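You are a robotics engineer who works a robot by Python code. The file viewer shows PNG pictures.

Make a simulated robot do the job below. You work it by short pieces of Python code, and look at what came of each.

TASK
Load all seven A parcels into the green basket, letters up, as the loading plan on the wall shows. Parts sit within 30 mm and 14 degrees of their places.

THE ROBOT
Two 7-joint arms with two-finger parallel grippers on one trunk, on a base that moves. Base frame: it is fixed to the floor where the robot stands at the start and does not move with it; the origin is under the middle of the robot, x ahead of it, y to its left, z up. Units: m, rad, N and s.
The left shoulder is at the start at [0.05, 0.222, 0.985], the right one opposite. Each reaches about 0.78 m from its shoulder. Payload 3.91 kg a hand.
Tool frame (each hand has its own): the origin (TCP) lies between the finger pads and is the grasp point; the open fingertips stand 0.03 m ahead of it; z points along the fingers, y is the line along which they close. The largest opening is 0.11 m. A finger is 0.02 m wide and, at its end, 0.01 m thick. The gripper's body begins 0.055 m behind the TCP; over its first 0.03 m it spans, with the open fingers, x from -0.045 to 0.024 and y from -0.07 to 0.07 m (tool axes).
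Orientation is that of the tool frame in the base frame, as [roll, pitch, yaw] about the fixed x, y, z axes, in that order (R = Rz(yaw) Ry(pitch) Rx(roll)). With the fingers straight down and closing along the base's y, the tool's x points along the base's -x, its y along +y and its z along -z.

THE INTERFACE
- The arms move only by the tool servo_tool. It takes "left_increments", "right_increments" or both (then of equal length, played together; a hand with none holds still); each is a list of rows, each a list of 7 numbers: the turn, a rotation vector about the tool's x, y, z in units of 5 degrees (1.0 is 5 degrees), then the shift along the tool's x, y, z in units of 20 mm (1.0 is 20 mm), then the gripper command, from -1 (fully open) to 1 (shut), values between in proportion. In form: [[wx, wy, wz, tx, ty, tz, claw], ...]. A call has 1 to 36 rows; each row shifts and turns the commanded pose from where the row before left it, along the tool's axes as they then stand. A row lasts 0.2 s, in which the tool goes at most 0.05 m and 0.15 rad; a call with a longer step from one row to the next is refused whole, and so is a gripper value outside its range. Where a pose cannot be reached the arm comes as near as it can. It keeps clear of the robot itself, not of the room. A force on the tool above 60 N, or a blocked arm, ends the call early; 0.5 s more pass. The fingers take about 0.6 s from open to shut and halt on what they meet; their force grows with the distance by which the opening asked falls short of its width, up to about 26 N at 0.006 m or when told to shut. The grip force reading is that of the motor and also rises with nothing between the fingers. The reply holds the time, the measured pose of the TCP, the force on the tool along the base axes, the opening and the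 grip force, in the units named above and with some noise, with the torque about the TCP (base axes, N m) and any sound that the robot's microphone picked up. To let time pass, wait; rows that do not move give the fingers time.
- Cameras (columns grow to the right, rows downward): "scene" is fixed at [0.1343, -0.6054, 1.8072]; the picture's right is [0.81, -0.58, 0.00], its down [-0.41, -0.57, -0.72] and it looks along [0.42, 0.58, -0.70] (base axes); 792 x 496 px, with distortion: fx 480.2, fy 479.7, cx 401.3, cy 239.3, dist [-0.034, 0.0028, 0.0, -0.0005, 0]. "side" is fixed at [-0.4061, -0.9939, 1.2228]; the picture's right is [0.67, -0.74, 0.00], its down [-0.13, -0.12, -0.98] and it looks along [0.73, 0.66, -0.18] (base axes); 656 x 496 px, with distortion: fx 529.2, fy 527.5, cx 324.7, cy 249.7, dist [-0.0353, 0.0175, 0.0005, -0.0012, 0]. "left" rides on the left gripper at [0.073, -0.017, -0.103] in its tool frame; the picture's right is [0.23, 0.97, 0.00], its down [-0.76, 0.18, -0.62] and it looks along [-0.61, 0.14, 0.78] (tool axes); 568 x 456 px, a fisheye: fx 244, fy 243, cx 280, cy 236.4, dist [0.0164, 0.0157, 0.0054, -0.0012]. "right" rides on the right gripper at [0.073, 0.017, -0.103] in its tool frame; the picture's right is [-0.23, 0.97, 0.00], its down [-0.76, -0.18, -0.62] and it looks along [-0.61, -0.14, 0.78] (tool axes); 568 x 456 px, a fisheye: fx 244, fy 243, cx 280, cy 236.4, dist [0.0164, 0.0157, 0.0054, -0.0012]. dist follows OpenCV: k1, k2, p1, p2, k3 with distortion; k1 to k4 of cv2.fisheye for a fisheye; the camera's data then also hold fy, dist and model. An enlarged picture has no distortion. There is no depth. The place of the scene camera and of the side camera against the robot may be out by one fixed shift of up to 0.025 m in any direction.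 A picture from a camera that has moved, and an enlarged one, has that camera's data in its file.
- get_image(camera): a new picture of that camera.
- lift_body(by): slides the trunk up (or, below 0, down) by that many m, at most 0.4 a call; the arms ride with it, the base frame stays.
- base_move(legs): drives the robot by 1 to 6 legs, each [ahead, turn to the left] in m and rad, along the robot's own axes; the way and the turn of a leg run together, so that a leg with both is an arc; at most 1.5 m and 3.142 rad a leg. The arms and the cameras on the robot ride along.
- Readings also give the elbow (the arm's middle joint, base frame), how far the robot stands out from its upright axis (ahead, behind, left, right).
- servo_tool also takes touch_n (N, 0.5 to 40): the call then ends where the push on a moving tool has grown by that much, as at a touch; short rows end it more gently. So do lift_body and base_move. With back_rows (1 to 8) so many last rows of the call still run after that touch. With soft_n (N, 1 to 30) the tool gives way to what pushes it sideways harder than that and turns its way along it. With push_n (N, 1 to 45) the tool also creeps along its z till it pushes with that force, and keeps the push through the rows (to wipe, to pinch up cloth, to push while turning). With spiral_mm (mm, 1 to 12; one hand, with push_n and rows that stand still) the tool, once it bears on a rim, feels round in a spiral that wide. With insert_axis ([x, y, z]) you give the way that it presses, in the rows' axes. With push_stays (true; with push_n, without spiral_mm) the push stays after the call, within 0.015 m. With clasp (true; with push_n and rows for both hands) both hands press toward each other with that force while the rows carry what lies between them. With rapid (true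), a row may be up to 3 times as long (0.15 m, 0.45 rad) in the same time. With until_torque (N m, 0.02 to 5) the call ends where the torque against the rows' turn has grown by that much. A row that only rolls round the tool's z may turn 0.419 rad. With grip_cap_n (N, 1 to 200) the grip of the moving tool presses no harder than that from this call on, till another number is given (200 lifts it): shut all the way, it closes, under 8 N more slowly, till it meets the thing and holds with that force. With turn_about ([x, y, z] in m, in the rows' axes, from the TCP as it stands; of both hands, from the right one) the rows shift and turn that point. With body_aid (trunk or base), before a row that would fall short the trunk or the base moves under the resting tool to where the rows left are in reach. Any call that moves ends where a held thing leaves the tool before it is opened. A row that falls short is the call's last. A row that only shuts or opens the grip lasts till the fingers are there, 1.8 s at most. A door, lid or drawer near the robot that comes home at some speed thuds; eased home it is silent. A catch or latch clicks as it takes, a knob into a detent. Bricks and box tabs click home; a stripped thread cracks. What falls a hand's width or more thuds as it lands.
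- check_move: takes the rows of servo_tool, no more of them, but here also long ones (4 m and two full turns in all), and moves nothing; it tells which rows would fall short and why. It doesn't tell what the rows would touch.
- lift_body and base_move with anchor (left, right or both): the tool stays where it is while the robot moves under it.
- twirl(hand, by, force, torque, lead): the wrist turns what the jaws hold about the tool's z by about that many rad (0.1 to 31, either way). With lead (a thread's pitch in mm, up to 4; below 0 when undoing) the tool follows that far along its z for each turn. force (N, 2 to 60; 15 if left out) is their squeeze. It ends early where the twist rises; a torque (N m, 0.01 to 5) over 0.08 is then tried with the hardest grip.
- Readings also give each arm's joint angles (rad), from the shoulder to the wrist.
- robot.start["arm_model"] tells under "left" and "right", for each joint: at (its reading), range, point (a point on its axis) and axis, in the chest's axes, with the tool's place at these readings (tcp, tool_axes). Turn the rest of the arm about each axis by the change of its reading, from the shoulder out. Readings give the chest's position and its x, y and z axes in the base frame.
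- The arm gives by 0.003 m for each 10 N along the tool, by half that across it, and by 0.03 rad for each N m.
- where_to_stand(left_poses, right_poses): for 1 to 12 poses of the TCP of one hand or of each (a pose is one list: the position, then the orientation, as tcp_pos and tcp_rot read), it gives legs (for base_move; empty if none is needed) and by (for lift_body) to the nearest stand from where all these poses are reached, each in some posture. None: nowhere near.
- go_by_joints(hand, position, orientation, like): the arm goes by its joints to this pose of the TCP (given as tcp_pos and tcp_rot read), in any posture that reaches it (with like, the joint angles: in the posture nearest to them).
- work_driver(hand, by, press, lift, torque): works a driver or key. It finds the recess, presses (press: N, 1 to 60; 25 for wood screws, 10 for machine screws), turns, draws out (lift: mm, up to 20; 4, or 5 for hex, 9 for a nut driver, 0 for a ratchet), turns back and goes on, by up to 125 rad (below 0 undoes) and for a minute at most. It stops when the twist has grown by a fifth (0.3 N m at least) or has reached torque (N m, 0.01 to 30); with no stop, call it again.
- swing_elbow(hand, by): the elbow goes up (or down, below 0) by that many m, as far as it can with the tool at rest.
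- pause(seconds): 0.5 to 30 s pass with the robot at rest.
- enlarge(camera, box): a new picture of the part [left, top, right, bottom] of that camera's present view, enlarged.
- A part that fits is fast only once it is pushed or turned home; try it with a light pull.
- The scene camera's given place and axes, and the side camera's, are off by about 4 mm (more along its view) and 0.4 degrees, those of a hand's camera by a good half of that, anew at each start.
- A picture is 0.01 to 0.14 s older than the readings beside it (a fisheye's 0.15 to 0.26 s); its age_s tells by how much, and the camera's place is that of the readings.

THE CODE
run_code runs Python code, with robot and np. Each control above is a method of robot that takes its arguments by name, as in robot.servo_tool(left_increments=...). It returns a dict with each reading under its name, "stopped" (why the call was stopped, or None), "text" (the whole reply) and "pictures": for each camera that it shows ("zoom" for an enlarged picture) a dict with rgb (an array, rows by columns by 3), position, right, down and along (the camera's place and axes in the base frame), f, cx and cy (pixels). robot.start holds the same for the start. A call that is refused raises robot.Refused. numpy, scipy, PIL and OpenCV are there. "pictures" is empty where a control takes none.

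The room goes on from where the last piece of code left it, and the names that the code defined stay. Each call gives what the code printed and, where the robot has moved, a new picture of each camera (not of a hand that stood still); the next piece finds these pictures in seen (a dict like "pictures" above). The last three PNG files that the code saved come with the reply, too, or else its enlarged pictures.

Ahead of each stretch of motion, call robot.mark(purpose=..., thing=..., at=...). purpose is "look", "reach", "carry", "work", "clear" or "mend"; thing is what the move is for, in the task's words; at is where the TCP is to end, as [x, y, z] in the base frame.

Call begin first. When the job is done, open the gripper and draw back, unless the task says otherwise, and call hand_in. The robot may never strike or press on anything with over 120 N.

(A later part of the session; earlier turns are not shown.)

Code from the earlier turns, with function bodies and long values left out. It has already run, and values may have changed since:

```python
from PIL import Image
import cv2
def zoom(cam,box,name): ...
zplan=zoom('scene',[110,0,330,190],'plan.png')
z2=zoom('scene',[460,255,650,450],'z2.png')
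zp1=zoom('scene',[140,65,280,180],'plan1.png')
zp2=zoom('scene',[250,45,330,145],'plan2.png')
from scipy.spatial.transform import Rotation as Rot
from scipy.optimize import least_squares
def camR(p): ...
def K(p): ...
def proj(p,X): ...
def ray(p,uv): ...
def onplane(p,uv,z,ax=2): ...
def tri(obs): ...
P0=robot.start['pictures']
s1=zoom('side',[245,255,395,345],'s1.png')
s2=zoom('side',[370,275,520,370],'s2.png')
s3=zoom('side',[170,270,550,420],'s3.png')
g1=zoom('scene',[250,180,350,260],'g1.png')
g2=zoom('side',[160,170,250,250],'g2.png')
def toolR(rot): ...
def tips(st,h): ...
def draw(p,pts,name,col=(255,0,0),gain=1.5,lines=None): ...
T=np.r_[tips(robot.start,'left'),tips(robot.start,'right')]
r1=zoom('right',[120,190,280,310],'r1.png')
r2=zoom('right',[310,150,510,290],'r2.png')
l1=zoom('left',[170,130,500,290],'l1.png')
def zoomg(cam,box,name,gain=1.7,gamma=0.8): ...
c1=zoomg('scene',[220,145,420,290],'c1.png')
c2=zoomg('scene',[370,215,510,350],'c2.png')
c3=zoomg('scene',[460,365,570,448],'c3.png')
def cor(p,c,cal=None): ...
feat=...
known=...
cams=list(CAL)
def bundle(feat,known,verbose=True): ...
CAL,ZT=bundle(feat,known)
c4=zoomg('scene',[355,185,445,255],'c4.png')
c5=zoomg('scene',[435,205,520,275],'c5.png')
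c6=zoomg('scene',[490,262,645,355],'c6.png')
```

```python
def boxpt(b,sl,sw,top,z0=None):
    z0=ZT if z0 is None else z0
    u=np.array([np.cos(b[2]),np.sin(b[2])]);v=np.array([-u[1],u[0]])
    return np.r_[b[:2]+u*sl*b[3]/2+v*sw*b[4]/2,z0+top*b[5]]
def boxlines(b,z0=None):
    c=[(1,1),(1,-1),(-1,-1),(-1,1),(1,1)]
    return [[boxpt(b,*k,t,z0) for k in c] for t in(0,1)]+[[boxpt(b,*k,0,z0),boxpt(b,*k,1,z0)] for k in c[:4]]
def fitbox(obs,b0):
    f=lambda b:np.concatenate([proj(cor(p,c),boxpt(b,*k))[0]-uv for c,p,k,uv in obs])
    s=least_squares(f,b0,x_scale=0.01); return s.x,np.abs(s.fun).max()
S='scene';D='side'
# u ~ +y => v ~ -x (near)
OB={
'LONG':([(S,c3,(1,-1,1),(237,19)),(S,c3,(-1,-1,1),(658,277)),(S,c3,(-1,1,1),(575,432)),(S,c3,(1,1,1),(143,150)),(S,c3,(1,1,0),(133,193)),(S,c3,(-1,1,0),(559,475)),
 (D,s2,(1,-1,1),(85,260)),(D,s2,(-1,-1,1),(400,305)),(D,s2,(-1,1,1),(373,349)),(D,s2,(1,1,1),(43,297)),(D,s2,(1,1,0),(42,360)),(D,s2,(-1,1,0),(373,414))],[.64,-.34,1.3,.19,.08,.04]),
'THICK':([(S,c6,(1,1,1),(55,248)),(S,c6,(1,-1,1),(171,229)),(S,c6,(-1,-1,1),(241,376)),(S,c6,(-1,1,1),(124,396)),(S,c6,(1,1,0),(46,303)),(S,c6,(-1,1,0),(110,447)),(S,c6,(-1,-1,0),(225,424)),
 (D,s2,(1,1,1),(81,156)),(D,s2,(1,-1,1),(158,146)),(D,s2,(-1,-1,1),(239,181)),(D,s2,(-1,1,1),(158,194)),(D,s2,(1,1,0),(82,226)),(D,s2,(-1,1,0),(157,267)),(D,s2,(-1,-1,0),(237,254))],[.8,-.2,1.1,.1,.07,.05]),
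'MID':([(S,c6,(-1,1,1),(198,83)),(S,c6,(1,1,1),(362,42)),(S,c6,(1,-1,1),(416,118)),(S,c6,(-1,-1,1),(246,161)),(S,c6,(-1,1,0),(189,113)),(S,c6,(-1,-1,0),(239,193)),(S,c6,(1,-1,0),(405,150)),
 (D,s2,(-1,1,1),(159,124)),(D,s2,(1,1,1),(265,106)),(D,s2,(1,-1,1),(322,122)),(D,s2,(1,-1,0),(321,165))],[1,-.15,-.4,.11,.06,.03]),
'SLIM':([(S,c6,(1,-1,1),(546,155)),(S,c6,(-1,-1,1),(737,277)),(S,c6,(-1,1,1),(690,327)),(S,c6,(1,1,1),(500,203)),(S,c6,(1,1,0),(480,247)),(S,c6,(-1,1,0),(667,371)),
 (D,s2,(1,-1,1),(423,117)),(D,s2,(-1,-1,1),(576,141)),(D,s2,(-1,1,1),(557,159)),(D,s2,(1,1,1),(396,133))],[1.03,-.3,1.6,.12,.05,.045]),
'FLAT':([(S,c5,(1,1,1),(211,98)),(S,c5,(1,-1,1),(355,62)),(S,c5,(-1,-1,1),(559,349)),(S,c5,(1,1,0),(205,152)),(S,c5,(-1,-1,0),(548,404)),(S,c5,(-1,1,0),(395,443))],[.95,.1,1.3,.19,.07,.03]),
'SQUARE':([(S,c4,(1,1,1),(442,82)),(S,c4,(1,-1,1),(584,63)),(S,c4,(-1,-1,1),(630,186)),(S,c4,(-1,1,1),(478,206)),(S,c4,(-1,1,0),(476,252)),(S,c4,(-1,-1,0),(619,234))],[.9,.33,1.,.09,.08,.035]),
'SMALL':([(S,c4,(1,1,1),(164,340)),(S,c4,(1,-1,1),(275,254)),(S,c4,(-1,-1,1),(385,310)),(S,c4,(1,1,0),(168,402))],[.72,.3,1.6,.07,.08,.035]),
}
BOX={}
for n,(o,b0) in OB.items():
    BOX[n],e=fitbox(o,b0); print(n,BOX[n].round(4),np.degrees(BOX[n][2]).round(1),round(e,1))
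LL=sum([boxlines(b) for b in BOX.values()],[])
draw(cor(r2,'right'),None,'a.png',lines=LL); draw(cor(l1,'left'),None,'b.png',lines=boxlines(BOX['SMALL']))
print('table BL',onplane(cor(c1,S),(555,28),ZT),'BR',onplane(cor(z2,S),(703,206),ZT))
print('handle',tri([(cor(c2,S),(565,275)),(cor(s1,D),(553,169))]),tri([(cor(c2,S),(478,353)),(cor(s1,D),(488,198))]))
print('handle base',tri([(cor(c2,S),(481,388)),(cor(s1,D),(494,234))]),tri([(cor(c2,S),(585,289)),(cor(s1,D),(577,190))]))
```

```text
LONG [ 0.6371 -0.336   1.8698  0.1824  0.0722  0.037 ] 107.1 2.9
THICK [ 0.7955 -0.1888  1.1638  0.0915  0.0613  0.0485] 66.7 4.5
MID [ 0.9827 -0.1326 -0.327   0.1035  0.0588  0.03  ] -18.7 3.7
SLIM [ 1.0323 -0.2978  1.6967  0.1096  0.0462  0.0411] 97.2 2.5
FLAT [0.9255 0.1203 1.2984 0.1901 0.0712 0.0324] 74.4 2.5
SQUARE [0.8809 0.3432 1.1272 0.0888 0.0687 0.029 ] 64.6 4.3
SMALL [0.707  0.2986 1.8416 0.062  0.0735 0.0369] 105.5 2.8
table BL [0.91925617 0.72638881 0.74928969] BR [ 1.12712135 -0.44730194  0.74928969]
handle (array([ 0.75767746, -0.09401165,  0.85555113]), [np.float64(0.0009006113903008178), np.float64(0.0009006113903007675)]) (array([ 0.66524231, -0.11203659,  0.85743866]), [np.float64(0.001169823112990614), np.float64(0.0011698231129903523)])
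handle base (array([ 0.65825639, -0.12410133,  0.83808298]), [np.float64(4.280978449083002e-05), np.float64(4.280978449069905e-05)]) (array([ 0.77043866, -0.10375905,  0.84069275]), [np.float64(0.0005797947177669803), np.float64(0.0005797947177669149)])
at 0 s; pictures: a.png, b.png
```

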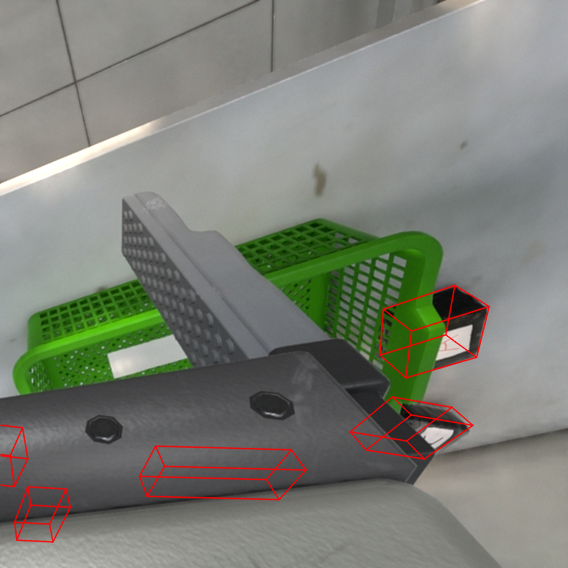

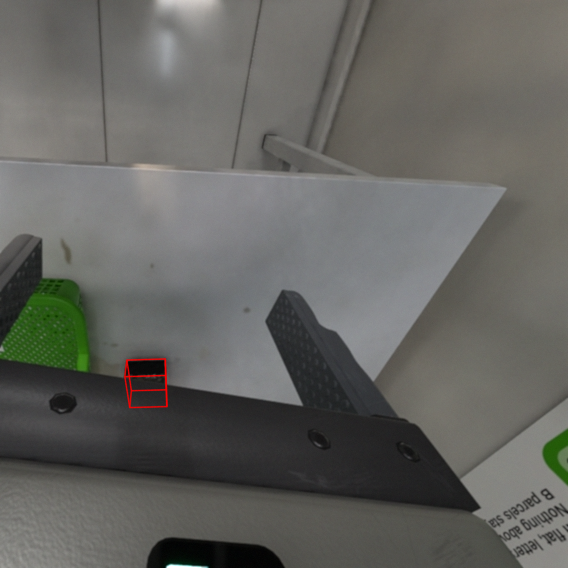

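```python
TH=np.radians(10.2); EF=np.array([np.cos(TH),np.sin(TH),0]); EL=np.array([-np.sin(TH),np.cos(TH),0]); EZ=np.array([0,0,1.])
def rect(p,o,eu,ev,w,h,s,name=None,gain=1.7,grid=None):
    uu,vv=np.meshgrid(np.arange(w)-w/2,np.arange(h)-h/2)
    X=np.array(o)+(uu.reshape(-1,1)*eu+vv.reshape(-1,1)*ev)*s
    uv=proj(p,X).astype(np.float32)
    im=cv2.remap(p['rgb'],uv[:,0].reshape(h,w),uv[:,1].reshape(h,w),cv2.INTER_CUBIC)
    im=(np.clip(im/255*gain,0,1)**0.8*255).astype(np.uint8)
    if grid:
        for i in range(-20,21):
            for j in range(-20,21):
                cv2.drawMarker(im,(int(w/2+i*grid/s),int(h/2+j*grid/s)),(255,0,0),cv2.MARKER_CROSS,5 if i or j else 12,1)
    if name: Image.fromarray(im).save(name)
    return im
BC=np.array([0.685,0.05,0])
rect(cor(c2,S),BC+EZ*0.839,-EL,-EF,800,640,0.0005,'a.png',grid=0.05)
rect(cor(c2,S),BC+EZ*0.752,-EL,-EF,800,640,0.0005,'b.png',grid=0.05)
# poster
pc,e=tri([(cor(zp2,S),(543,406)),(cor(g2,D),(276,417))]); print(pc,e)
pc2,e=tri([(cor(zplan,S),(138,185)),(cor(P0['side'],D),(53,129))]); print(pc2,e)
d=pc-pc2; print(np.degrees(np.arctan2(d[1],d[0])))
PO=(pc+pc2)/2
rect(cor(zplan,S),PO,EF,-EZ,1000,760,0.0008,'c.png');
```

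```text
[0.7673773  0.78407563 0.8907896 ] [np.float64(0.00013352907340010998), np.float64(0.00013352907340006713)]
[0.22163082 0.68755444 1.29139867] [np.float64(4.5178822771257714e-05), np.float64(4.5178822771388225e-05)]
10.02966297132509
at 0 s; pictures: a.png, b.png, c.png
```

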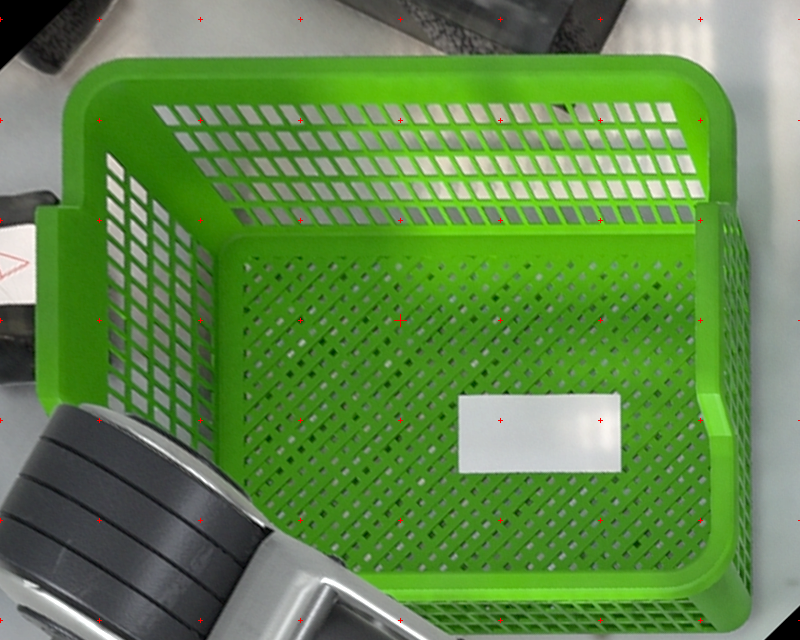

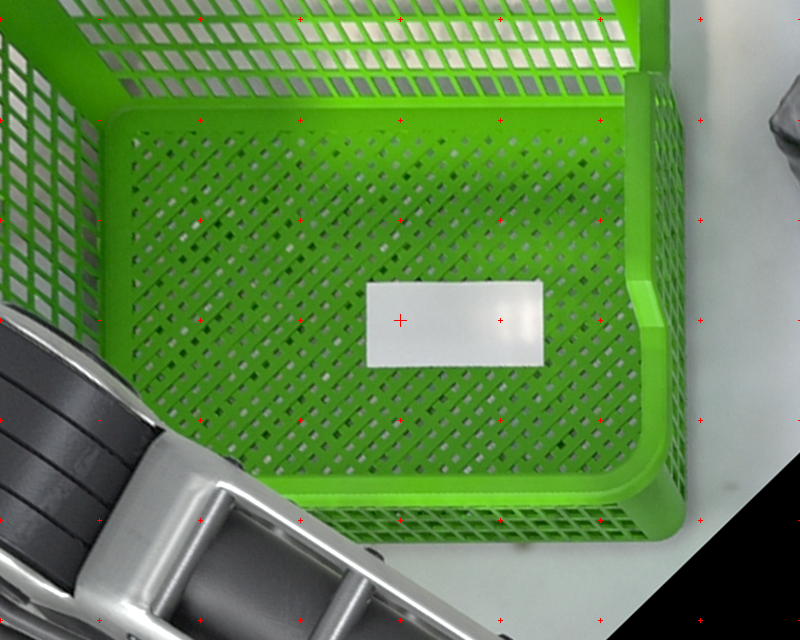

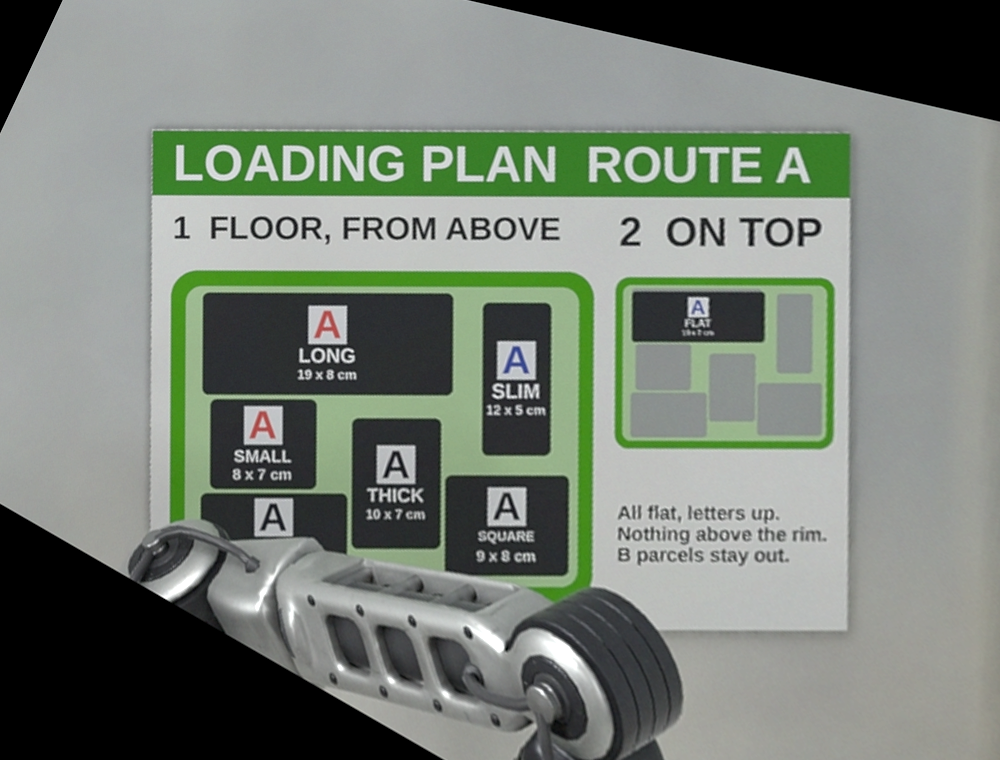

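```python
rect(cor(P0['left'],'left'),PO,EF,-EZ,1000,760,0.0008,'a.png',gain=2.2);
sp=zoomg('side',[40,120,220,260],'x.png')
rect(cor(sp,D),PO,EF,-EZ,1000,760,0.0008,'b.png');
PC=PO+EF*(382-500)*0.0008-EZ*(436-380)*0.0008
im=rect(cor(zp1,S),PC,EF,-EZ,1000,760,0.0004,'c.png');
```

```text
at 0 s; pictures: x.png, b.png, c.png
```

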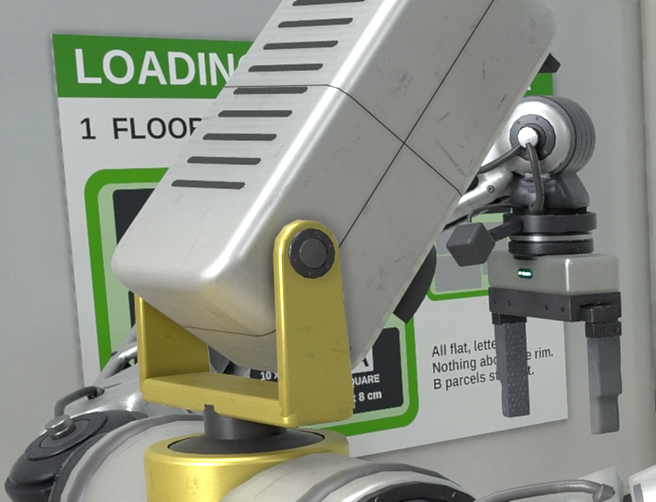

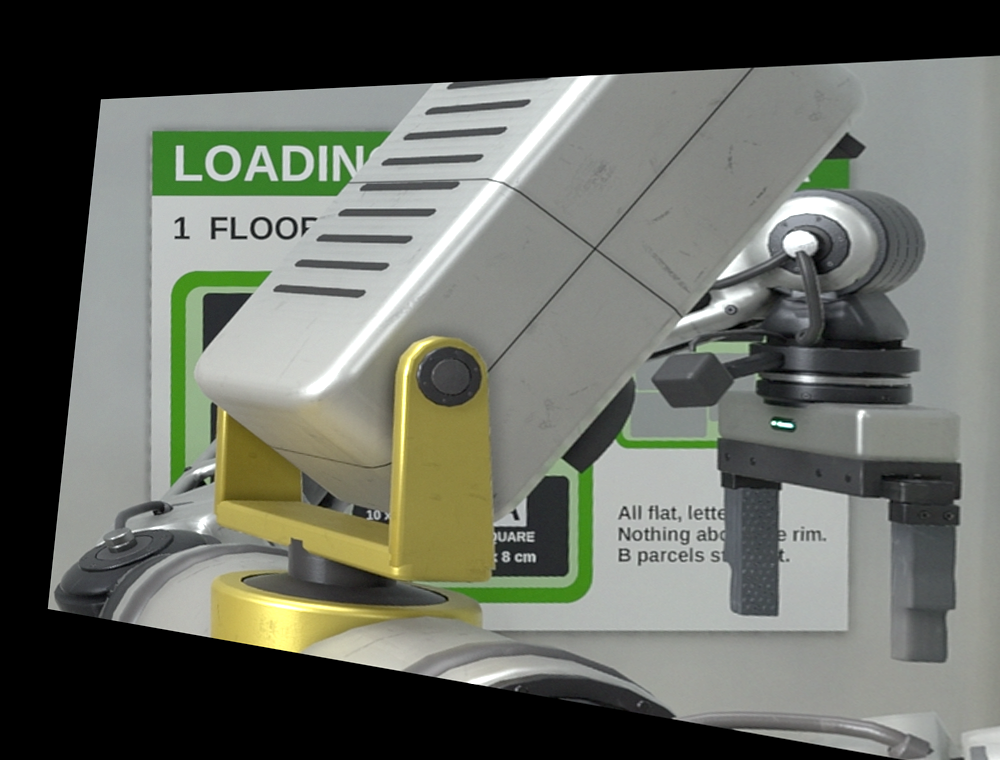

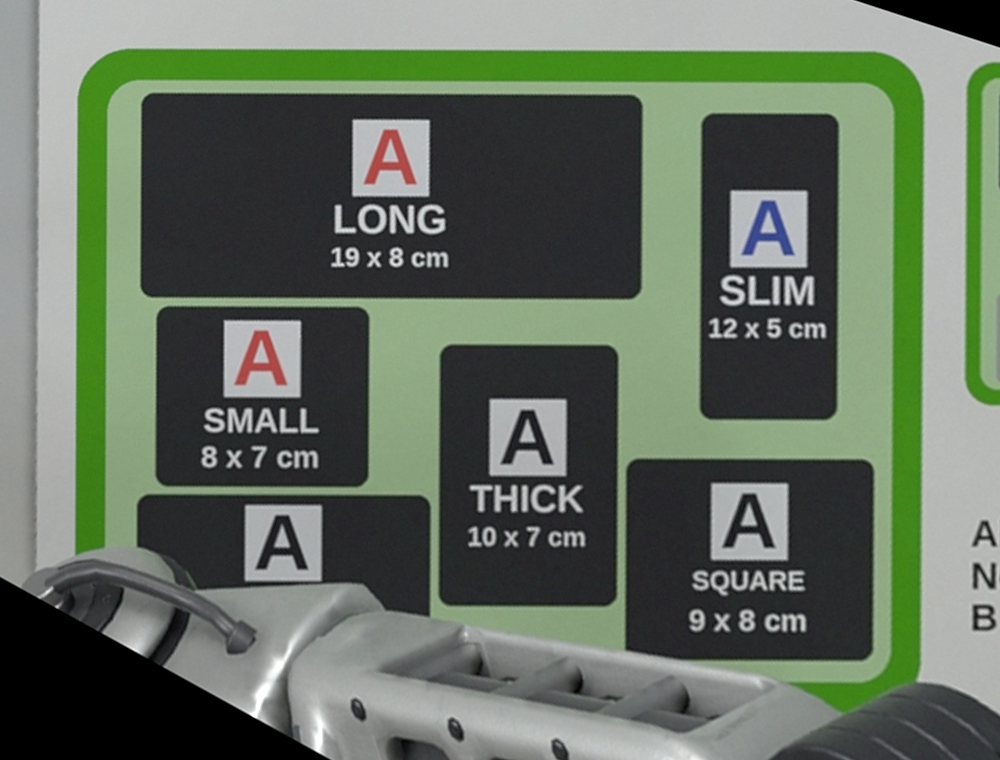

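```python
b1=zoomg('side',[0,240,300,496],'a.png')
b2=zoomg('scene',[50,280,400,496],'b.png')
b3=zoomg('side',[440,200,656,496],'c.png')
def down(yaw): return [np.pi,0,np.pi+yaw]   # yaw=0: as at start (closing along y, camera toward the robot)
for n,h,yw in(('SLIM','right',97.2),('SLIM','right',-82.8),('MID','right',-18.7),('FLAT','right',74.4),('FLAT','left',74.4),('FLAT','left',-105.6),('SQUARE','left',64.6),('SQUARE','left',-115.4),('LONG','right',107.1)):
    r=robot.where_to_stand(**{h+'_poses':[list(BOX[n][:2])+[0.795]+down(np.radians(yw))]})
    print(n,h,yw,r['text'])
```

```text
SLIM right 97.2 legs: [[0.0, -0.785], [0.4243, 0.0], [0.0, 2.356]]
by: 0.0
SLIM right -82.8 legs: [[0.0, -0.785], [0.4243, 0.0], [0.0, 2.356]]
by: 0.0
MID right -18.7 legs: [[0.0, -0.785], [0.4243, 0.0], [0.0, 2.356]]
by: 0.0
FLAT right 74.4 legs: [[0.0, 0.321], [0.2372, 0.0], [0.0, 0.726]]
by: 0.0
FLAT left 74.4 legs: [[0.0, 0.321], [0.2372, 0.0], [0.0, -1.368]]
by: 0.0
FLAT left -105.6 legs: [[0.0, 0.321], [0.2372, 0.0], [0.0, -1.368]]
by: 0.0
SQUARE left 64.6 legs: [[0.0, 0.321], [0.2372, 0.0], [0.0, -1.368]]
by: 0.0
SQUARE left -115.4 legs: [[0.0, 0.321], [0.2372, 0.0], [0.0, -1.368]]
by: 0.0
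LONG right 107.1 legs: [[0.15, 0.0]]
by: 0.0
at 0 s; pictures: scene, side, a.png, b.png, c.png
```

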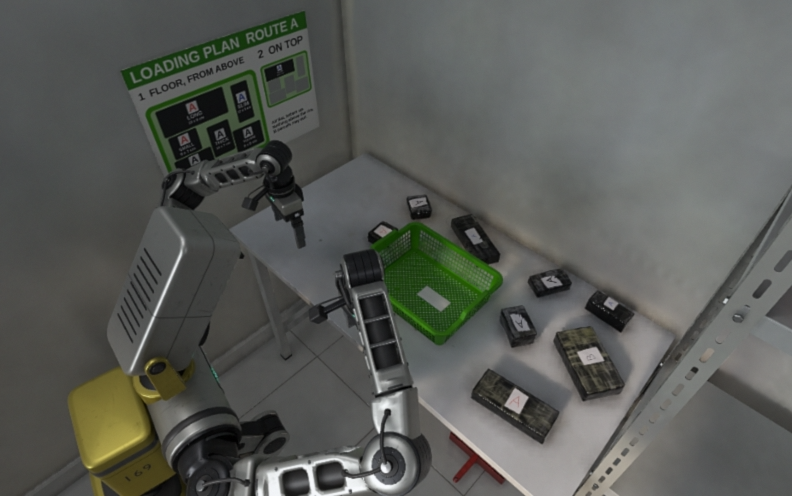

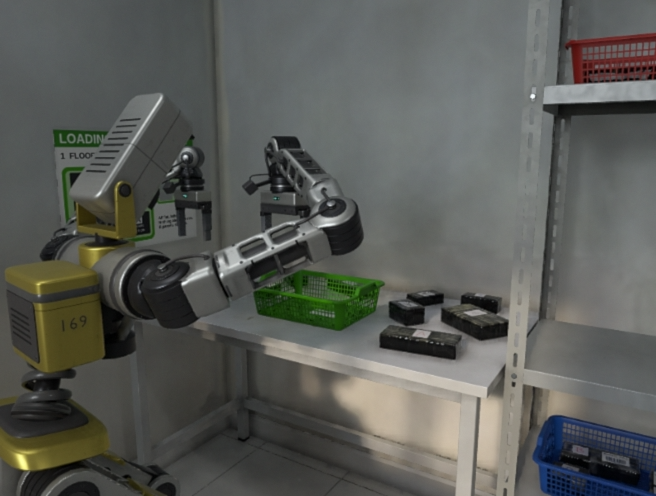

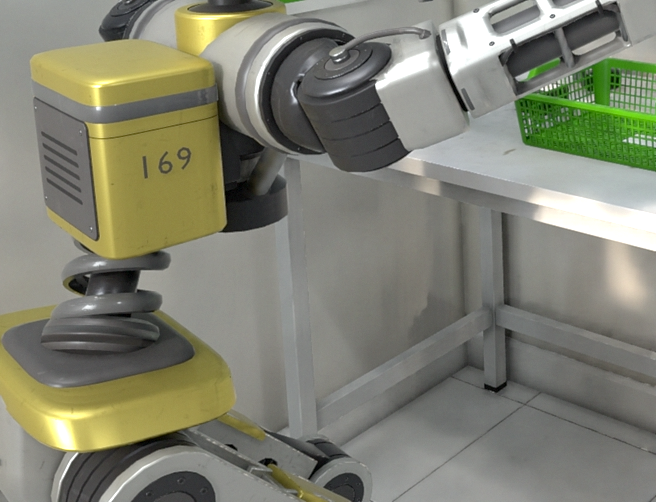

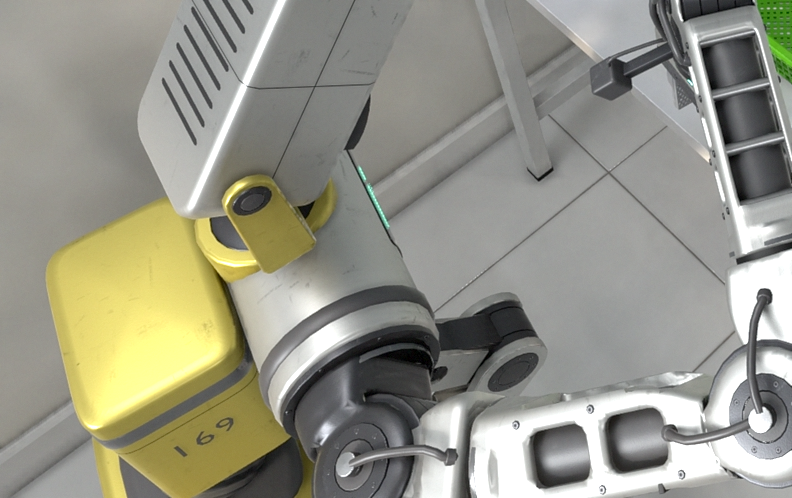

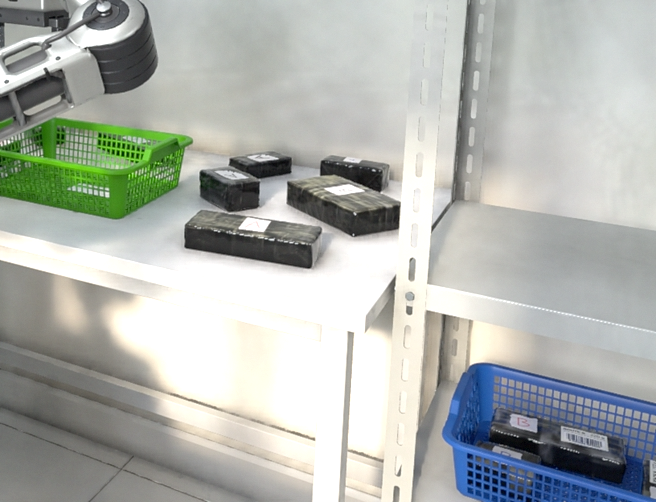

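```python
w1=zoomg('right',[150,0,420,200],'a.png')
w2=zoomg('left',[100,0,400,120],'b.png')
sc=cor(P0['scene'],S); sd=cor(P0['side'],D)
for uv in((450,432),(504,478),(455,482)): print('brush',onplane(sc,uv,0.02))
for uv in((261,173),(307,157),(274,146)): print('brush',onplane(cor(P0['right'],'right'),uv,0.02))
print('knee L',tri([(cor(b1,D),(345,488)),(cor(b2,S),(513,372))]))
print('knee L',tri([(cor(P0['right'],'right'),(359,10)),(cor(b2,S),(505,335))]))
print('chest bottom',onplane(cor(b1,D),(250,228),0.0,1),onplane(cor(b1,D),(287,215),-0.03,1))
print('hip front',onplane(cor(b1,D),(233,385),-0.12,1),onplane(cor(b1,D),(233,385),-0.15,1),onplane(cor(b1,D),(70,425),-0.14,1))
def FL(X): X=np.array(X); return np.array([X[:2]@EF[:2],X[:2]@EL[:2]]+list(X[2:]))
def XY(F,L,z=0): return EF*F+EL*L+EZ*z
# rack post: intersect two vertical planes
def vline(obs):
    A=[];b=[]
    for p,uv in obs:
        d=ray(p,uv); n=np.array([-d[1],d[0]]);A.append(n);b.append(n@p['position'][:2])
    return np.linalg.solve(A,b)
print('post',FL(vline([(sd,(516,250)),(sc,(700,320))])))
for n,b in BOX.items(): print(n,FL(b[:2]).round(3),round(np.degrees(b[2]-TH),1))
print(FL(BC))
```

```text
brush [ 0.72894655 -0.08298155  0.02      ]
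brush [ 0.7769159  -0.32383709  0.02      ]
brush [ 0.62792592 -0.23195388  0.02      ]
brush [ 0.75643022 -0.33108862  0.02      ]
brush [ 0.72377752 -0.09422794  0.02      ]
brush [ 0.63495225 -0.2349603   0.02      ]
knee L (array([0.16143458, 0.05964319, 0.42583549]), [np.float64(0.0027182344420691174), np.float64(0.002718234442069106)])
knee L (array([0.17062845, 0.11026333, 0.43256056]), [np.float64(0.0015172050357997004), np.float64(0.0015172050357999444)])
chest bottom [0.04389349 0.         0.81515623] [ 0.06998975 -0.03        0.82966978]
hip front [-0.03897051 -0.12        0.72058857] [-0.05185738 -0.15        0.73793991] [-0.17942633 -0.14        0.75438217]
post [ 0.61507618 -0.64166483]
LONG [ 0.568 -0.443] 96.9
THICK [ 0.75  -0.327] 56.5
MID [ 0.944 -0.305] -28.9
SLIM [ 0.963 -0.476] 87.0
FLAT [ 0.932 -0.046] 64.2
SQUARE [0.928 0.182] 54.4
SMALL [0.749 0.169] 95.3
[ 0.68302823 -0.07209327  0.        ]
at 0 s; pictures: a.png, b.png
```

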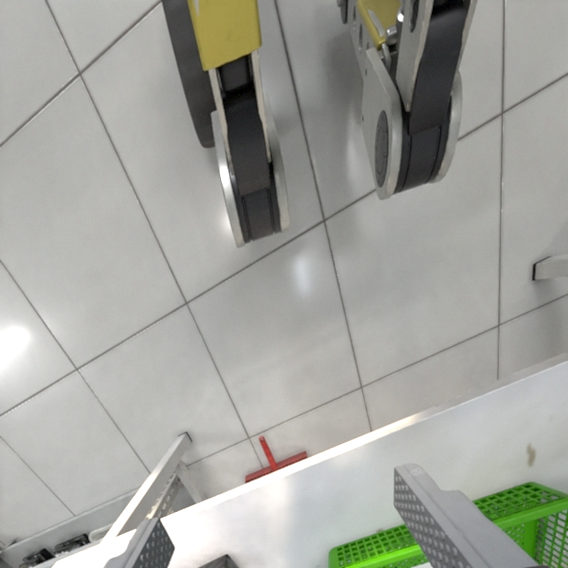

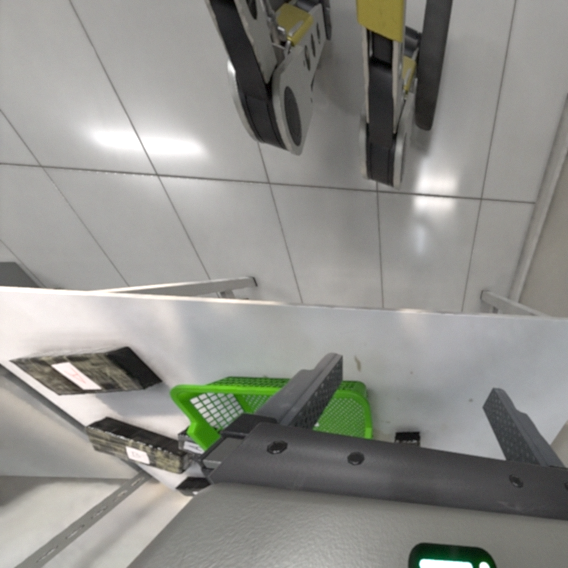

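```python
AM=robot.start['arm_model']
def rodr(a,t):
    Kx=np.array([[0,-a[2],a[1]],[a[2],0,-a[0]],[-a[1],a[0],0]]); return np.eye(3)+np.sin(t)*Kx+(1-np.cos(t))*Kx@Kx
AMn={h:{k:np.array(v,float) for k,v in AM[h].items()} for h in('left','right')}
def fk(h,q):
    m=AMn[h];R=np.eye(3);t=np.zeros(3);pts=[]
    for i in range(7):
        a=m['axis'][i]/np.linalg.norm(m['axis'][i]);p=m['point'][i];pts.append(R@p+t)
        Ri=rodr(a,q[i]-m['at'][i]); t=R@(p-Ri@p)+t; R=R@Ri
    return R@m['tcp']+t,R@m['tool_axes'].T,pts
def ik(h,p,R,q0,free7=False):
    m=AMn[h];lo,hi=m['range'].T.copy()
    if free7: lo[6],hi[6]=-9,9
    mid=(lo+hi)/2;hw=(hi-lo)/2
    def f(q):
        pp,RR,_=fk(h,q); return np.r_[(pp-p)*100,Rot.from_matrix(RR@R.T).as_rotvec()*30,0.1*((q-mid)/hw)**3]
    s=least_squares(f,np.clip(q0,lo+.01,hi-.01),bounds=(lo,hi),max_nfev=60)
    pp,RR,pts=fk(h,s.x); return s.x,np.linalg.norm(pp-p),pts[3]
BF,BL=0.682,-0.072
PL={'LONG':(-41,71),'SLIM':(102,44),'SMALL':(-90,-5.5),'THICK':(11,-35.5),'SQUARE':(95,-67.6),'MID':(-82,-76),'FLAT':(-40,68)}
HAND={'LONG':'right','MID':'right','THICK':'right','SLIM':'right','SMALL':'left','SQUARE':'left','FLAT':'left'}
def ev(F0,L0,hd,lift):
    print('stand',F0,L0,hd,lift)
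    Rz=rodr([0,0,1],-np.radians(hd))
    for n,h in HAND.items():
        for w,(F,L) in(('pick',FL(BOX[n][:2])),('place',(BF+PL[n][1]/1e3,BL-PL[n][0]/1e3))):
            o=''
            for z in(0.795,0.92):
                p=Rz@np.array([F-F0,L-L0,z-0.9857-lift])
                q,e,el=ik(h,p,Rz@toolR(down(0)),AMn[h]['at'],True); o+=f' | {e*1e3:4.0f} {q.round(2)} {el.round(2)}'
            print(n,w,o)
np.set_printoptions(linewidth=220,suppress=True)
ev(0.37,-0.16,0,0.10)
```

```text
stand 0.37 -0.16 0 0.1
LONG pick  |   23 [ 0.06  1.54 -0.63  2.51 -2.02  1.29 -2.13] [ 0.07 -0.52 -0.02] |   42 [ 0.73  1.63 -0.61  2.51 -1.36  1.63 -2.23] [ 0.06 -0.52  0.02]
LONG place  |    0 [ 1.41 -0.18 -1.74  1.28 -1.68  1.4  -1.67] [ 0.34 -0.15 -0.05] |    0 [ 1.77 -0.16 -1.72  1.34 -1.33  1.45 -1.67] [ 0.34 -0.15  0.06]
MID pick  |    0 [ 1.43  0.32 -1.68  0.95 -1.59  1.37 -2.5 ] [ 0.34 -0.3  -0.04] |    0 [ 1.71  0.35 -1.77  1.03 -1.38  1.51 -2.48] [ 0.33 -0.31  0.04]
MID place  |    0 [ 1.34 -0.34 -1.75  1.55 -1.79  1.47 -1.22] [ 0.32 -0.11 -0.07] |    0 [ 1.84 -0.34 -1.66  1.61 -1.32  1.39 -1.22] [ 0.31 -0.1   0.07]
THICK pick  |    0 [ 1.41  0.81 -1.73  2.01 -1.79  1.37 -1.92] [ 0.27 -0.42 -0.04] |    0 [ 1.82  0.83 -1.77  2.06 -1.43  1.48 -1.93] [ 0.26 -0.43  0.05]
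THICK place  |    0 [ 1.46 -0.02 -1.82  1.83 -1.74  1.36 -1.26] [ 0.34 -0.2  -0.04] |    0 [ 1.87 -0.01 -1.72  1.89 -1.32  1.34 -1.29] [ 0.33 -0.2   0.09]
SLIM pick  |    0 [ 1.4   0.53 -1.61  0.74 -1.57  1.38 -2.93] [ 0.31 -0.36 -0.05] |    0 [ 1.68  0.58 -1.74  0.83 -1.43  1.56 -2.89] [ 0.31 -0.37  0.03]
SLIM place  |    0 [ 1.49  0.3  -1.82  1.85 -1.73  1.33 -1.56] [ 0.34 -0.29 -0.03] |    0 [ 1.85  0.32 -1.78  1.91 -1.35  1.37 -1.6 ] [ 0.33 -0.3   0.08]
SMALL pick  |    0 [ 1.2   1.26 -1.48  1.96 -1.78  1.37 -2.42] [ 0.15  0.5  -0.04] |    0 [ 1.69  1.3  -1.62  2.02 -1.51  1.61 -2.42] [0.15 0.5  0.01]
SMALL place  |    0 [ 1.33  0.95 -1.72  2.29 -1.9   1.41 -1.76] [ 0.23  0.45 -0.05] |    0 [ 1.83  0.97 -1.74  2.36 -1.44  1.5  -1.77] [0.23 0.46 0.04]
SQUARE pick  |    0 [ 1.4   0.73 -1.62  1.01 -1.59  1.36 -2.85] [ 0.28  0.4  -0.04] |    0 [ 1.71  0.76 -1.75  1.09 -1.44  1.55 -2.83] [0.28 0.41 0.03]
SQUARE place  |    0 [ 1.49  0.17 -1.89  2.14 -1.82  1.34 -1.13] [ 0.35  0.25 -0.03] |    0 [ 1.91  0.19 -1.73  2.2  -1.35  1.3  -1.19] [0.33 0.26 0.1 ]
FLAT pick  |    0 [ 1.44  0.28 -1.69  1.   -1.59  1.37 -2.41] [ 0.34  0.29 -0.04] |    0 [ 1.72  0.31 -1.77  1.07 -1.37  1.5  -2.4 ] [0.34 0.29 0.04]
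FLAT place  |    0 [ 1.44  0.68 -1.76  1.97 -1.78  1.36 -1.82] [ 0.29  0.39 -0.04] |    0 [ 1.83  0.7  -1.78  2.03 -1.41  1.45 -1.84] [0.28 0.4  0.06]
at 0 s; pictures: none, as the robot has not moved
```

```python
def BP(x,y,z=0): return XY(BF+y,BL-x,z)   # basket coords: x right, y forward
def toB(X): f=FL(X); return np.array([BL-f[1],f[0]-BF]+list(f[2:]))
def rrect(a,b,r,z):
    pts=[]
    for sx,sy,t0 in((1,1,0),(-1,1,90),(-1,-1,180),(1,-1,270)):
        for t in np.radians(np.linspace(t0,t0+90,6)): pts.append(BP(sx*(a-r)+r*np.cos(t),sy*(b-r)+r*np.sin(t),z))
    return pts+pts[:1]
BF,BL=0.6818,-0.0718
BLN=[rrect(.144,.109,.018,ZT+.002),rrect(.168,.133,.04,.839),rrect(.157,.122,.03,.841)]
draw(cor(c2,S),None,'a.png',lines=BLN);draw(cor(s1,D),None,'b.png',lines=BLN);draw(cor(r2,'right'),None,'c.png',lines=BLN)
```

```text
at 0 s; pictures: a.png, b.png, c.png
```

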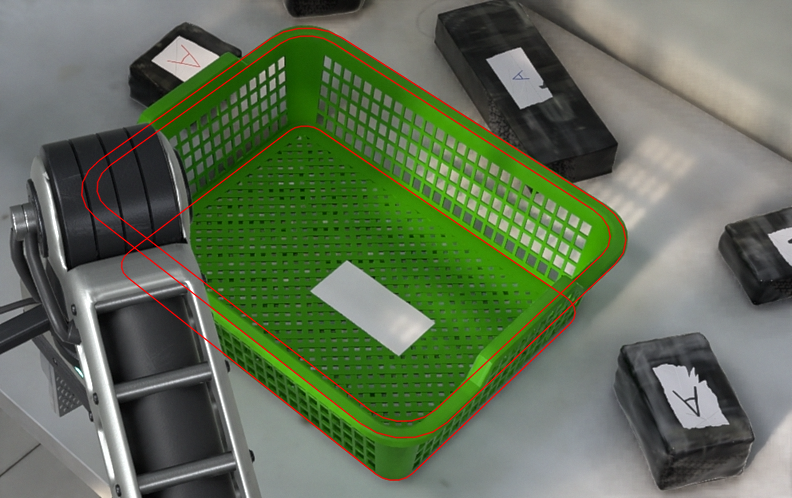

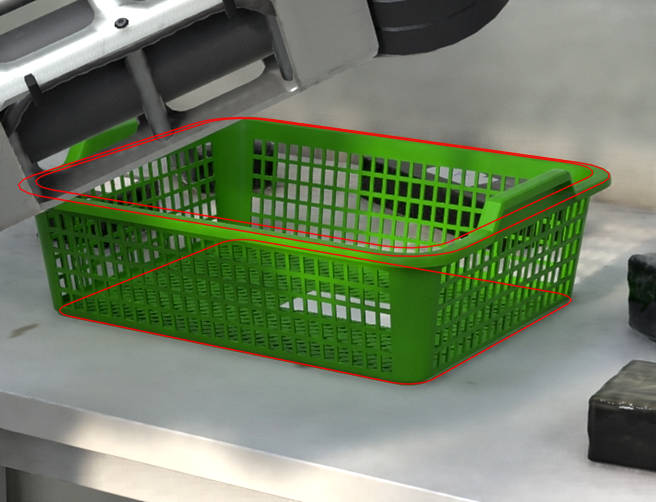

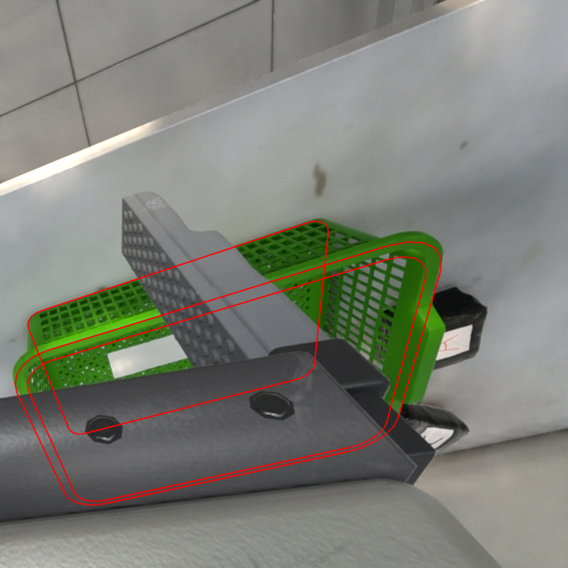

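```python
from scipy.ndimage import gaussian_filter1d
ST=robot.start
def RT(yaw): return toolR(down(np.radians(yaw)+TH))       # yaw in table frame, deg
def yawT(R): return (np.degrees(np.arctan2(-R[1,0],-R[0,0])-TH)+180)%360-180
def claw(g): return float(np.clip(1-g/0.055,-1,1))
def torows(p,R,poses):
    rows=[]
    for q,Q,g in poses:
        w=Rot.from_matrix(R.T@Q).as_rotvec(); t=R.T@(q-p)
        rows.append([float(x) for x in np.r_[np.degrees(w)/5,t/0.02]]+[claw(g)]); p,R=q,Q
    return rows
def cur(h): return np.array(ST[h+'_tcp_pos']),toolR(ST[h+'_tcp_rot'])
def dry(F0,L0,hd,lift,h,pts):
    Rz=rodr([0,0,1],-np.radians(hd))
    poses=[(Rz@np.array([F-F0,L-L0,z-lift]),Rz@toolR(down(np.radians(y))),0.09) for F,L,z,y in pts]
    return robot.check_move(**{h+'_increments':torows(*cur(h),poses)})['text']
YAW={'LONG':(-83,-90),'MID':(-29,-90),'THICK':(-123.5,-180),'SLIM':(-93,0),'SMALL':(95,180),'SQUARE':(54,90),'FLAT':(64,90)}
def seq(n):
    a=FL(BOX[n][:2]);b=(BF+PL[n][1]/1e3,BL-PL[n][0]/1e3);y=YAW[n]
    return [(*a,.92,y[0]),(*a,.797,y[0]),(*a,.92,y[0]),(*b,.92,y[1]),(*b,.8,y[1])]
for n in YAW:
    s=(0.28,-0.08,-10,0.07) if n=='LONG' else (0.375,-0.09,0,0.07)
    print(n,dry(*s,HAND[n],seq(n)))
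```

```text
LONG every row is in reach
MID every row is in reach
THICK every row is in reach
SLIM every row is in reach
SMALL every row is in reach
SQUARE every row is in reach
FLAT every row is in reach
at 0 s; pictures: scene, side
```

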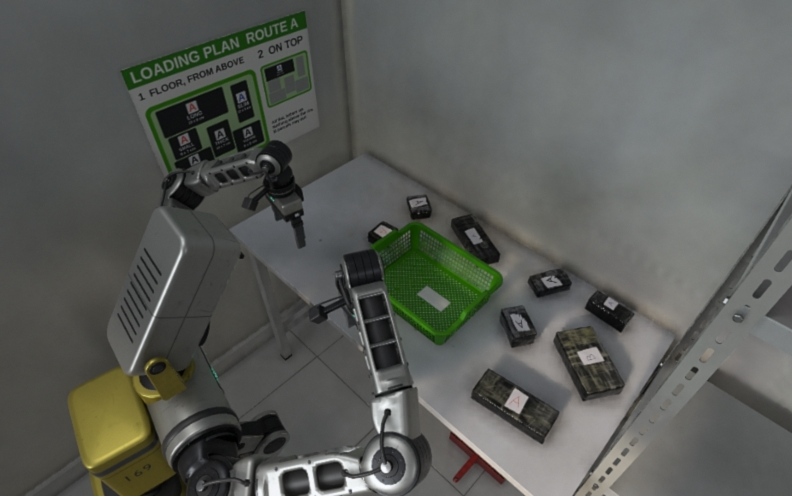

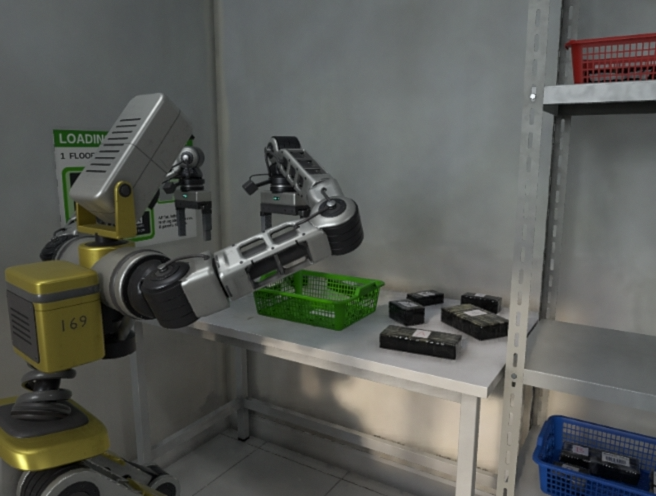

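```python
def show(r,hs=('left','right')):
    global ST
    ST=r
    print('stopped:',r['stopped'],'t',r['time'],'base',FL(r['robot x, y, heading'][:2]).round(3),round(np.degrees(r['robot x, y, heading'][2]-TH),1),'chest z',r['chest position'][2])
    for h in hs:
        p,R=cur(h)
        print(h,'FL',FL(p).round(4),'B',(toB(p)[:2]*1e3).round(1),'yaw',round(yawT(R),1),'z-axis',FL(R[:,2]).round(3),'gap',r[h+'_finger_gap'],'gf',r[h+'_gripper_force'],'force FL',FL(r[h+'_force']).round(1),'tq',r[h+'_torque'],'\n   q',r[h+'_joint angles'],'elbow',FL(r[h+'_elbow']).round(3))
    for k in r:
        if k not in robot.start: print(k,r[k])
robot.mark(purpose='reach',thing='LONG A parcel',at=[float(BOX['LONG'][0]),float(BOX['LONG'][1]),0.797])
show(robot.lift_body(by=0.07))
show(robot.base_move(legs=[[0.295,-0.07]]))
```

```text
stopped: None t 1.4 base [0.    0.003] -10.0 chest z 1.0555
left FL [0.4432 0.176  1.0858] B [-247.8 -238.6] yaw -10.1 z-axis [-0.001 -0.    -1.   ] gap 0.11 gf 0.1 force FL [-0.3 -0.5 -0.5] tq [0.0, 0.0, 0.01] 
   q [2.03, 0.895, -1.438, 1.691, -1.197, 2.009, -2.241] elbow [0.307 0.397 1.147]
right FL [ 0.3459 -0.2076  1.1043] B [ 135.8 -335.9] yaw -10.2 z-axis [ 0.001  0.001 -1.   ] gap 0.1101 gf 0.1 force FL [-0.1 -0.5  0. ] tq [0.0, 0.01, 0.01] 
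   q [1.99, 0.623, -1.293, 1.717, -1.117, 2.009, -1.894] elbow [ 0.208 -0.422  1.165]
stopped: None t 3.7 base [ 0.288 -0.059] -13.4 chest z 1.0561
left FL [0.7395 0.0863 1.0876] B [-158.1   57.7] yaw -13.8 z-axis [ 0.001 -0.001 -1.   ] gap 0.11 gf 0.1 force FL [-0.  -0.2  0. ] tq [0.01, 0.01, 0.04] 
   q [2.032, 0.895, -1.438, 1.691, -1.197, 2.011, -2.241] elbow [0.615 0.314 1.145]
right FL [ 0.6191 -0.2899  1.1048] B [218.1 -62.7] yaw -13.9 z-axis [ 0.     0.001 -1.   ] gap 0.1101 gf 0.0 force FL [-0.2  0.4 -0.2] tq [-0.02, -0.02, -0.01] 
   q [1.991, 0.621, -1.293, 1.716, -1.115, 2.011, -1.895] elbow [ 0.466 -0.495  1.164]
at 4 s; pictures: scene, right, left, side
```

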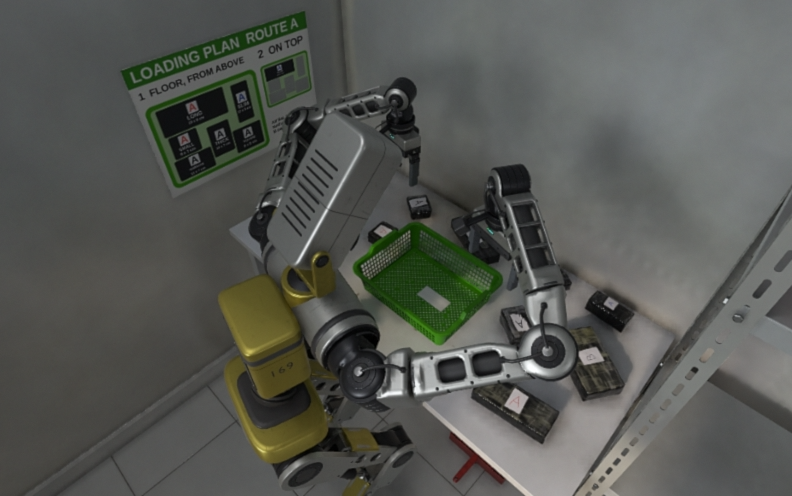

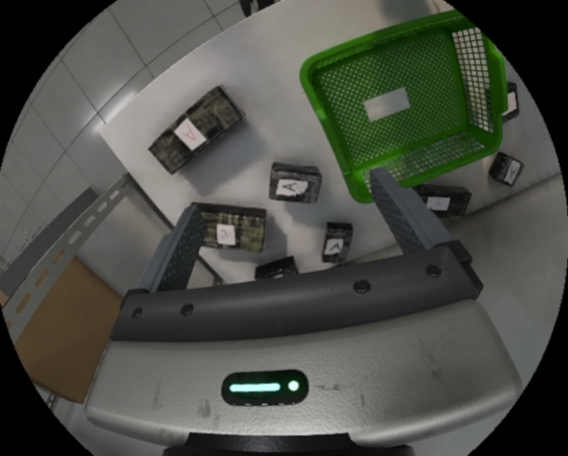

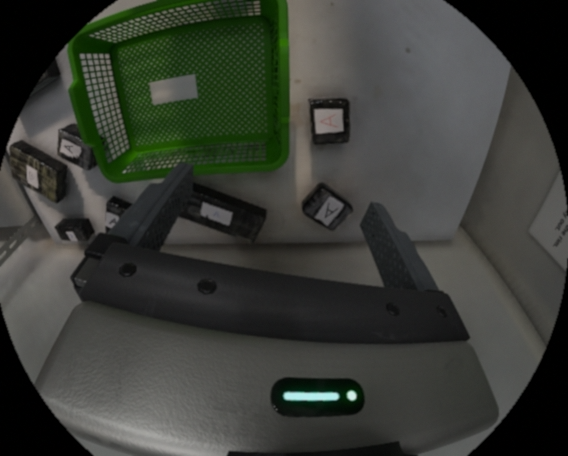

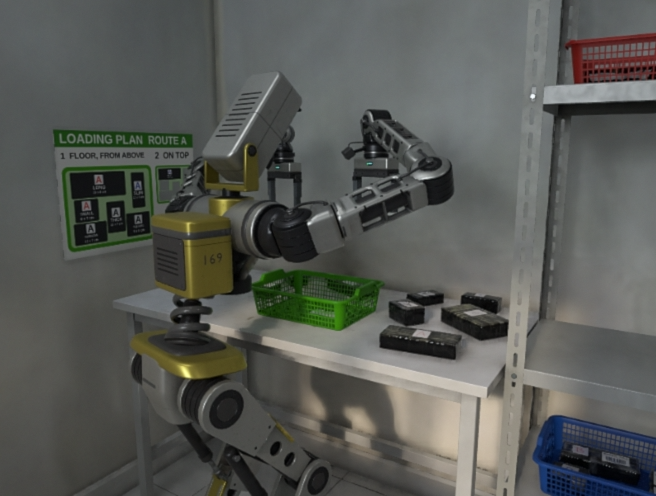

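```python
P1=dict(seen)
pp=zoomg('side',[45,120,205,265],'a.png',gain=1.3)
lA=zoomg('left',[90,0,370,250],'x.png'); rA=zoomg('right',[140,30,500,290],'x.png')
import os; os.remove('x.png')
BLN=[rrect(.144,.109,.018,ZT+.002),rrect(.168,.133,.04,.837)]
draw(cor(lA,'left'),None,'b.png',lines=BLN+LL);draw(cor(rA,'right'),None,'c.png',lines=BLN+LL)
```

```text
at 4 s; pictures: a.png, b.png, c.png
```

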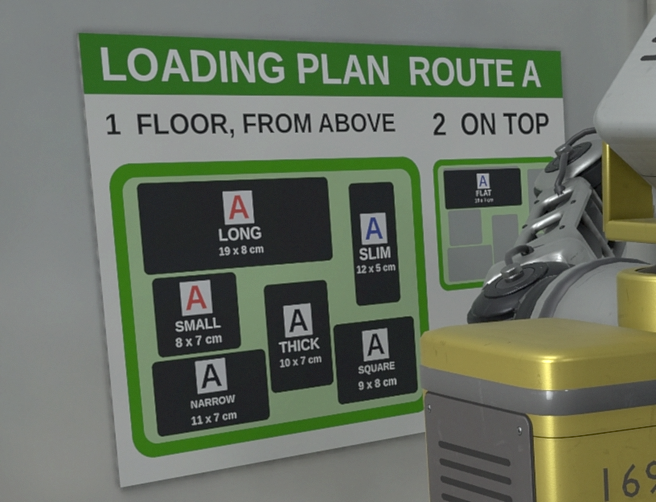

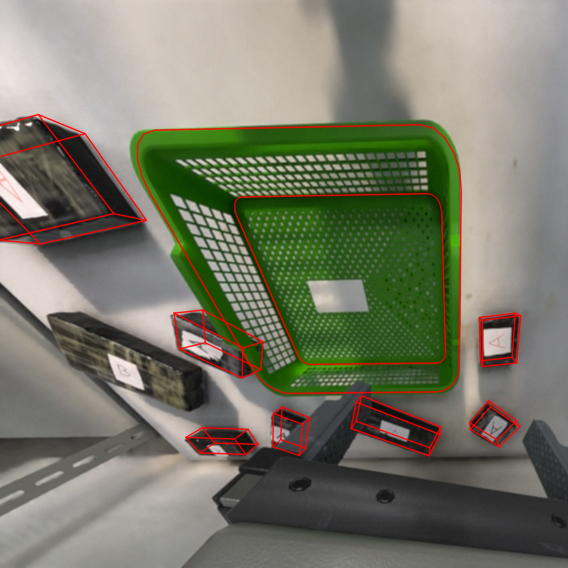

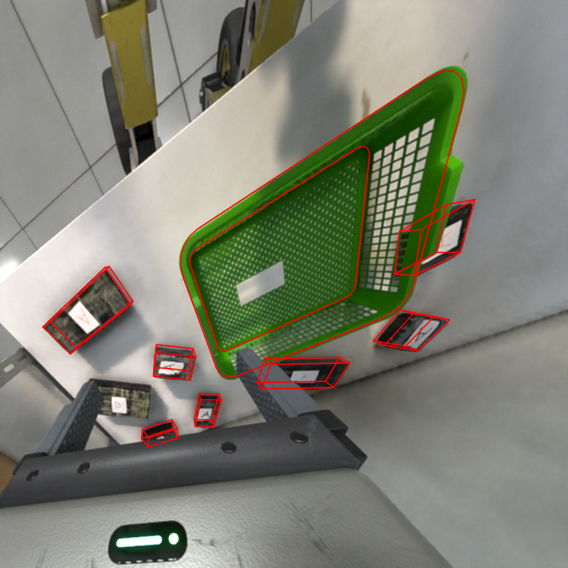

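```python
def enl(cam,box): return cor(robot.enlarge(camera=cam,box=[int(x) for x in box])['pictures']['zoom'],cam)
def viewat(cam,X,rad):
    p=cor(robot.get_image(camera=cam)['pictures'][cam],cam)
    uv=proj(p,[np.array(X)+rad*np.array([np.cos(t),np.sin(t),0]) for t in np.linspace(0,6.28,16)])
    H,W=p['rgb'].shape[:2]
    return enl(cam,[max(uv[:,0].min(),0),max(uv[:,1].min(),0),min(uv[:,0].max(),W),min(uv[:,1].max(),H)])
def ptile(cam,n,b=None,gain=2.0,z0=None):
    b=BOX[n] if b is None else b;X=np.r_[b[:2],(z0 or ZT)+b[5]];u=np.array([np.cos(b[2]),np.sin(b[2]),0]);v=np.array([-u[1],u[0],0])
    p=viewat(cam,X,b[3]*0.7)
    im=rect(p,X,u,-v,440,240,0.0005,gain=gain)
    cv2.rectangle(im,(int(220-b[3]*1e3),int(120-b[4]*1e3)),(int(220+b[3]*1e3),int(120+b[4]*1e3)),(255,0,0),1)
    cv2.drawMarker(im,(220,120),(255,0,0),cv2.MARKER_CROSS,8,1)
    cv2.putText(im,n+' '+cam,(5,15),0,0.5,(255,255,0),1); return im
Image.fromarray(np.vstack([np.hstack([ptile(c,n) for c in('right','scene')]) for n in('LONG','THICK','MID')])).save('a.png')
Image.fromarray(np.vstack([np.hstack([ptile(c,n) for c in('left','scene')]) for n in('SMALL','SQUARE','FLAT')])).save('b.png')
ims=[rect(viewat(c,BP(0,0,.76),0.17),BP(0,0,ZT+.002),-EL,-EF,680,540,0.0005,grid=0.05) for c in('left','right','scene')]
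Image.fromarray(np.vstack([np.hstack(ims[:2]),np.hstack([ims[2],ims[2]*0])])).save('c.png')
```

```text
at 4 s; pictures: a.png, b.png, c.png
```

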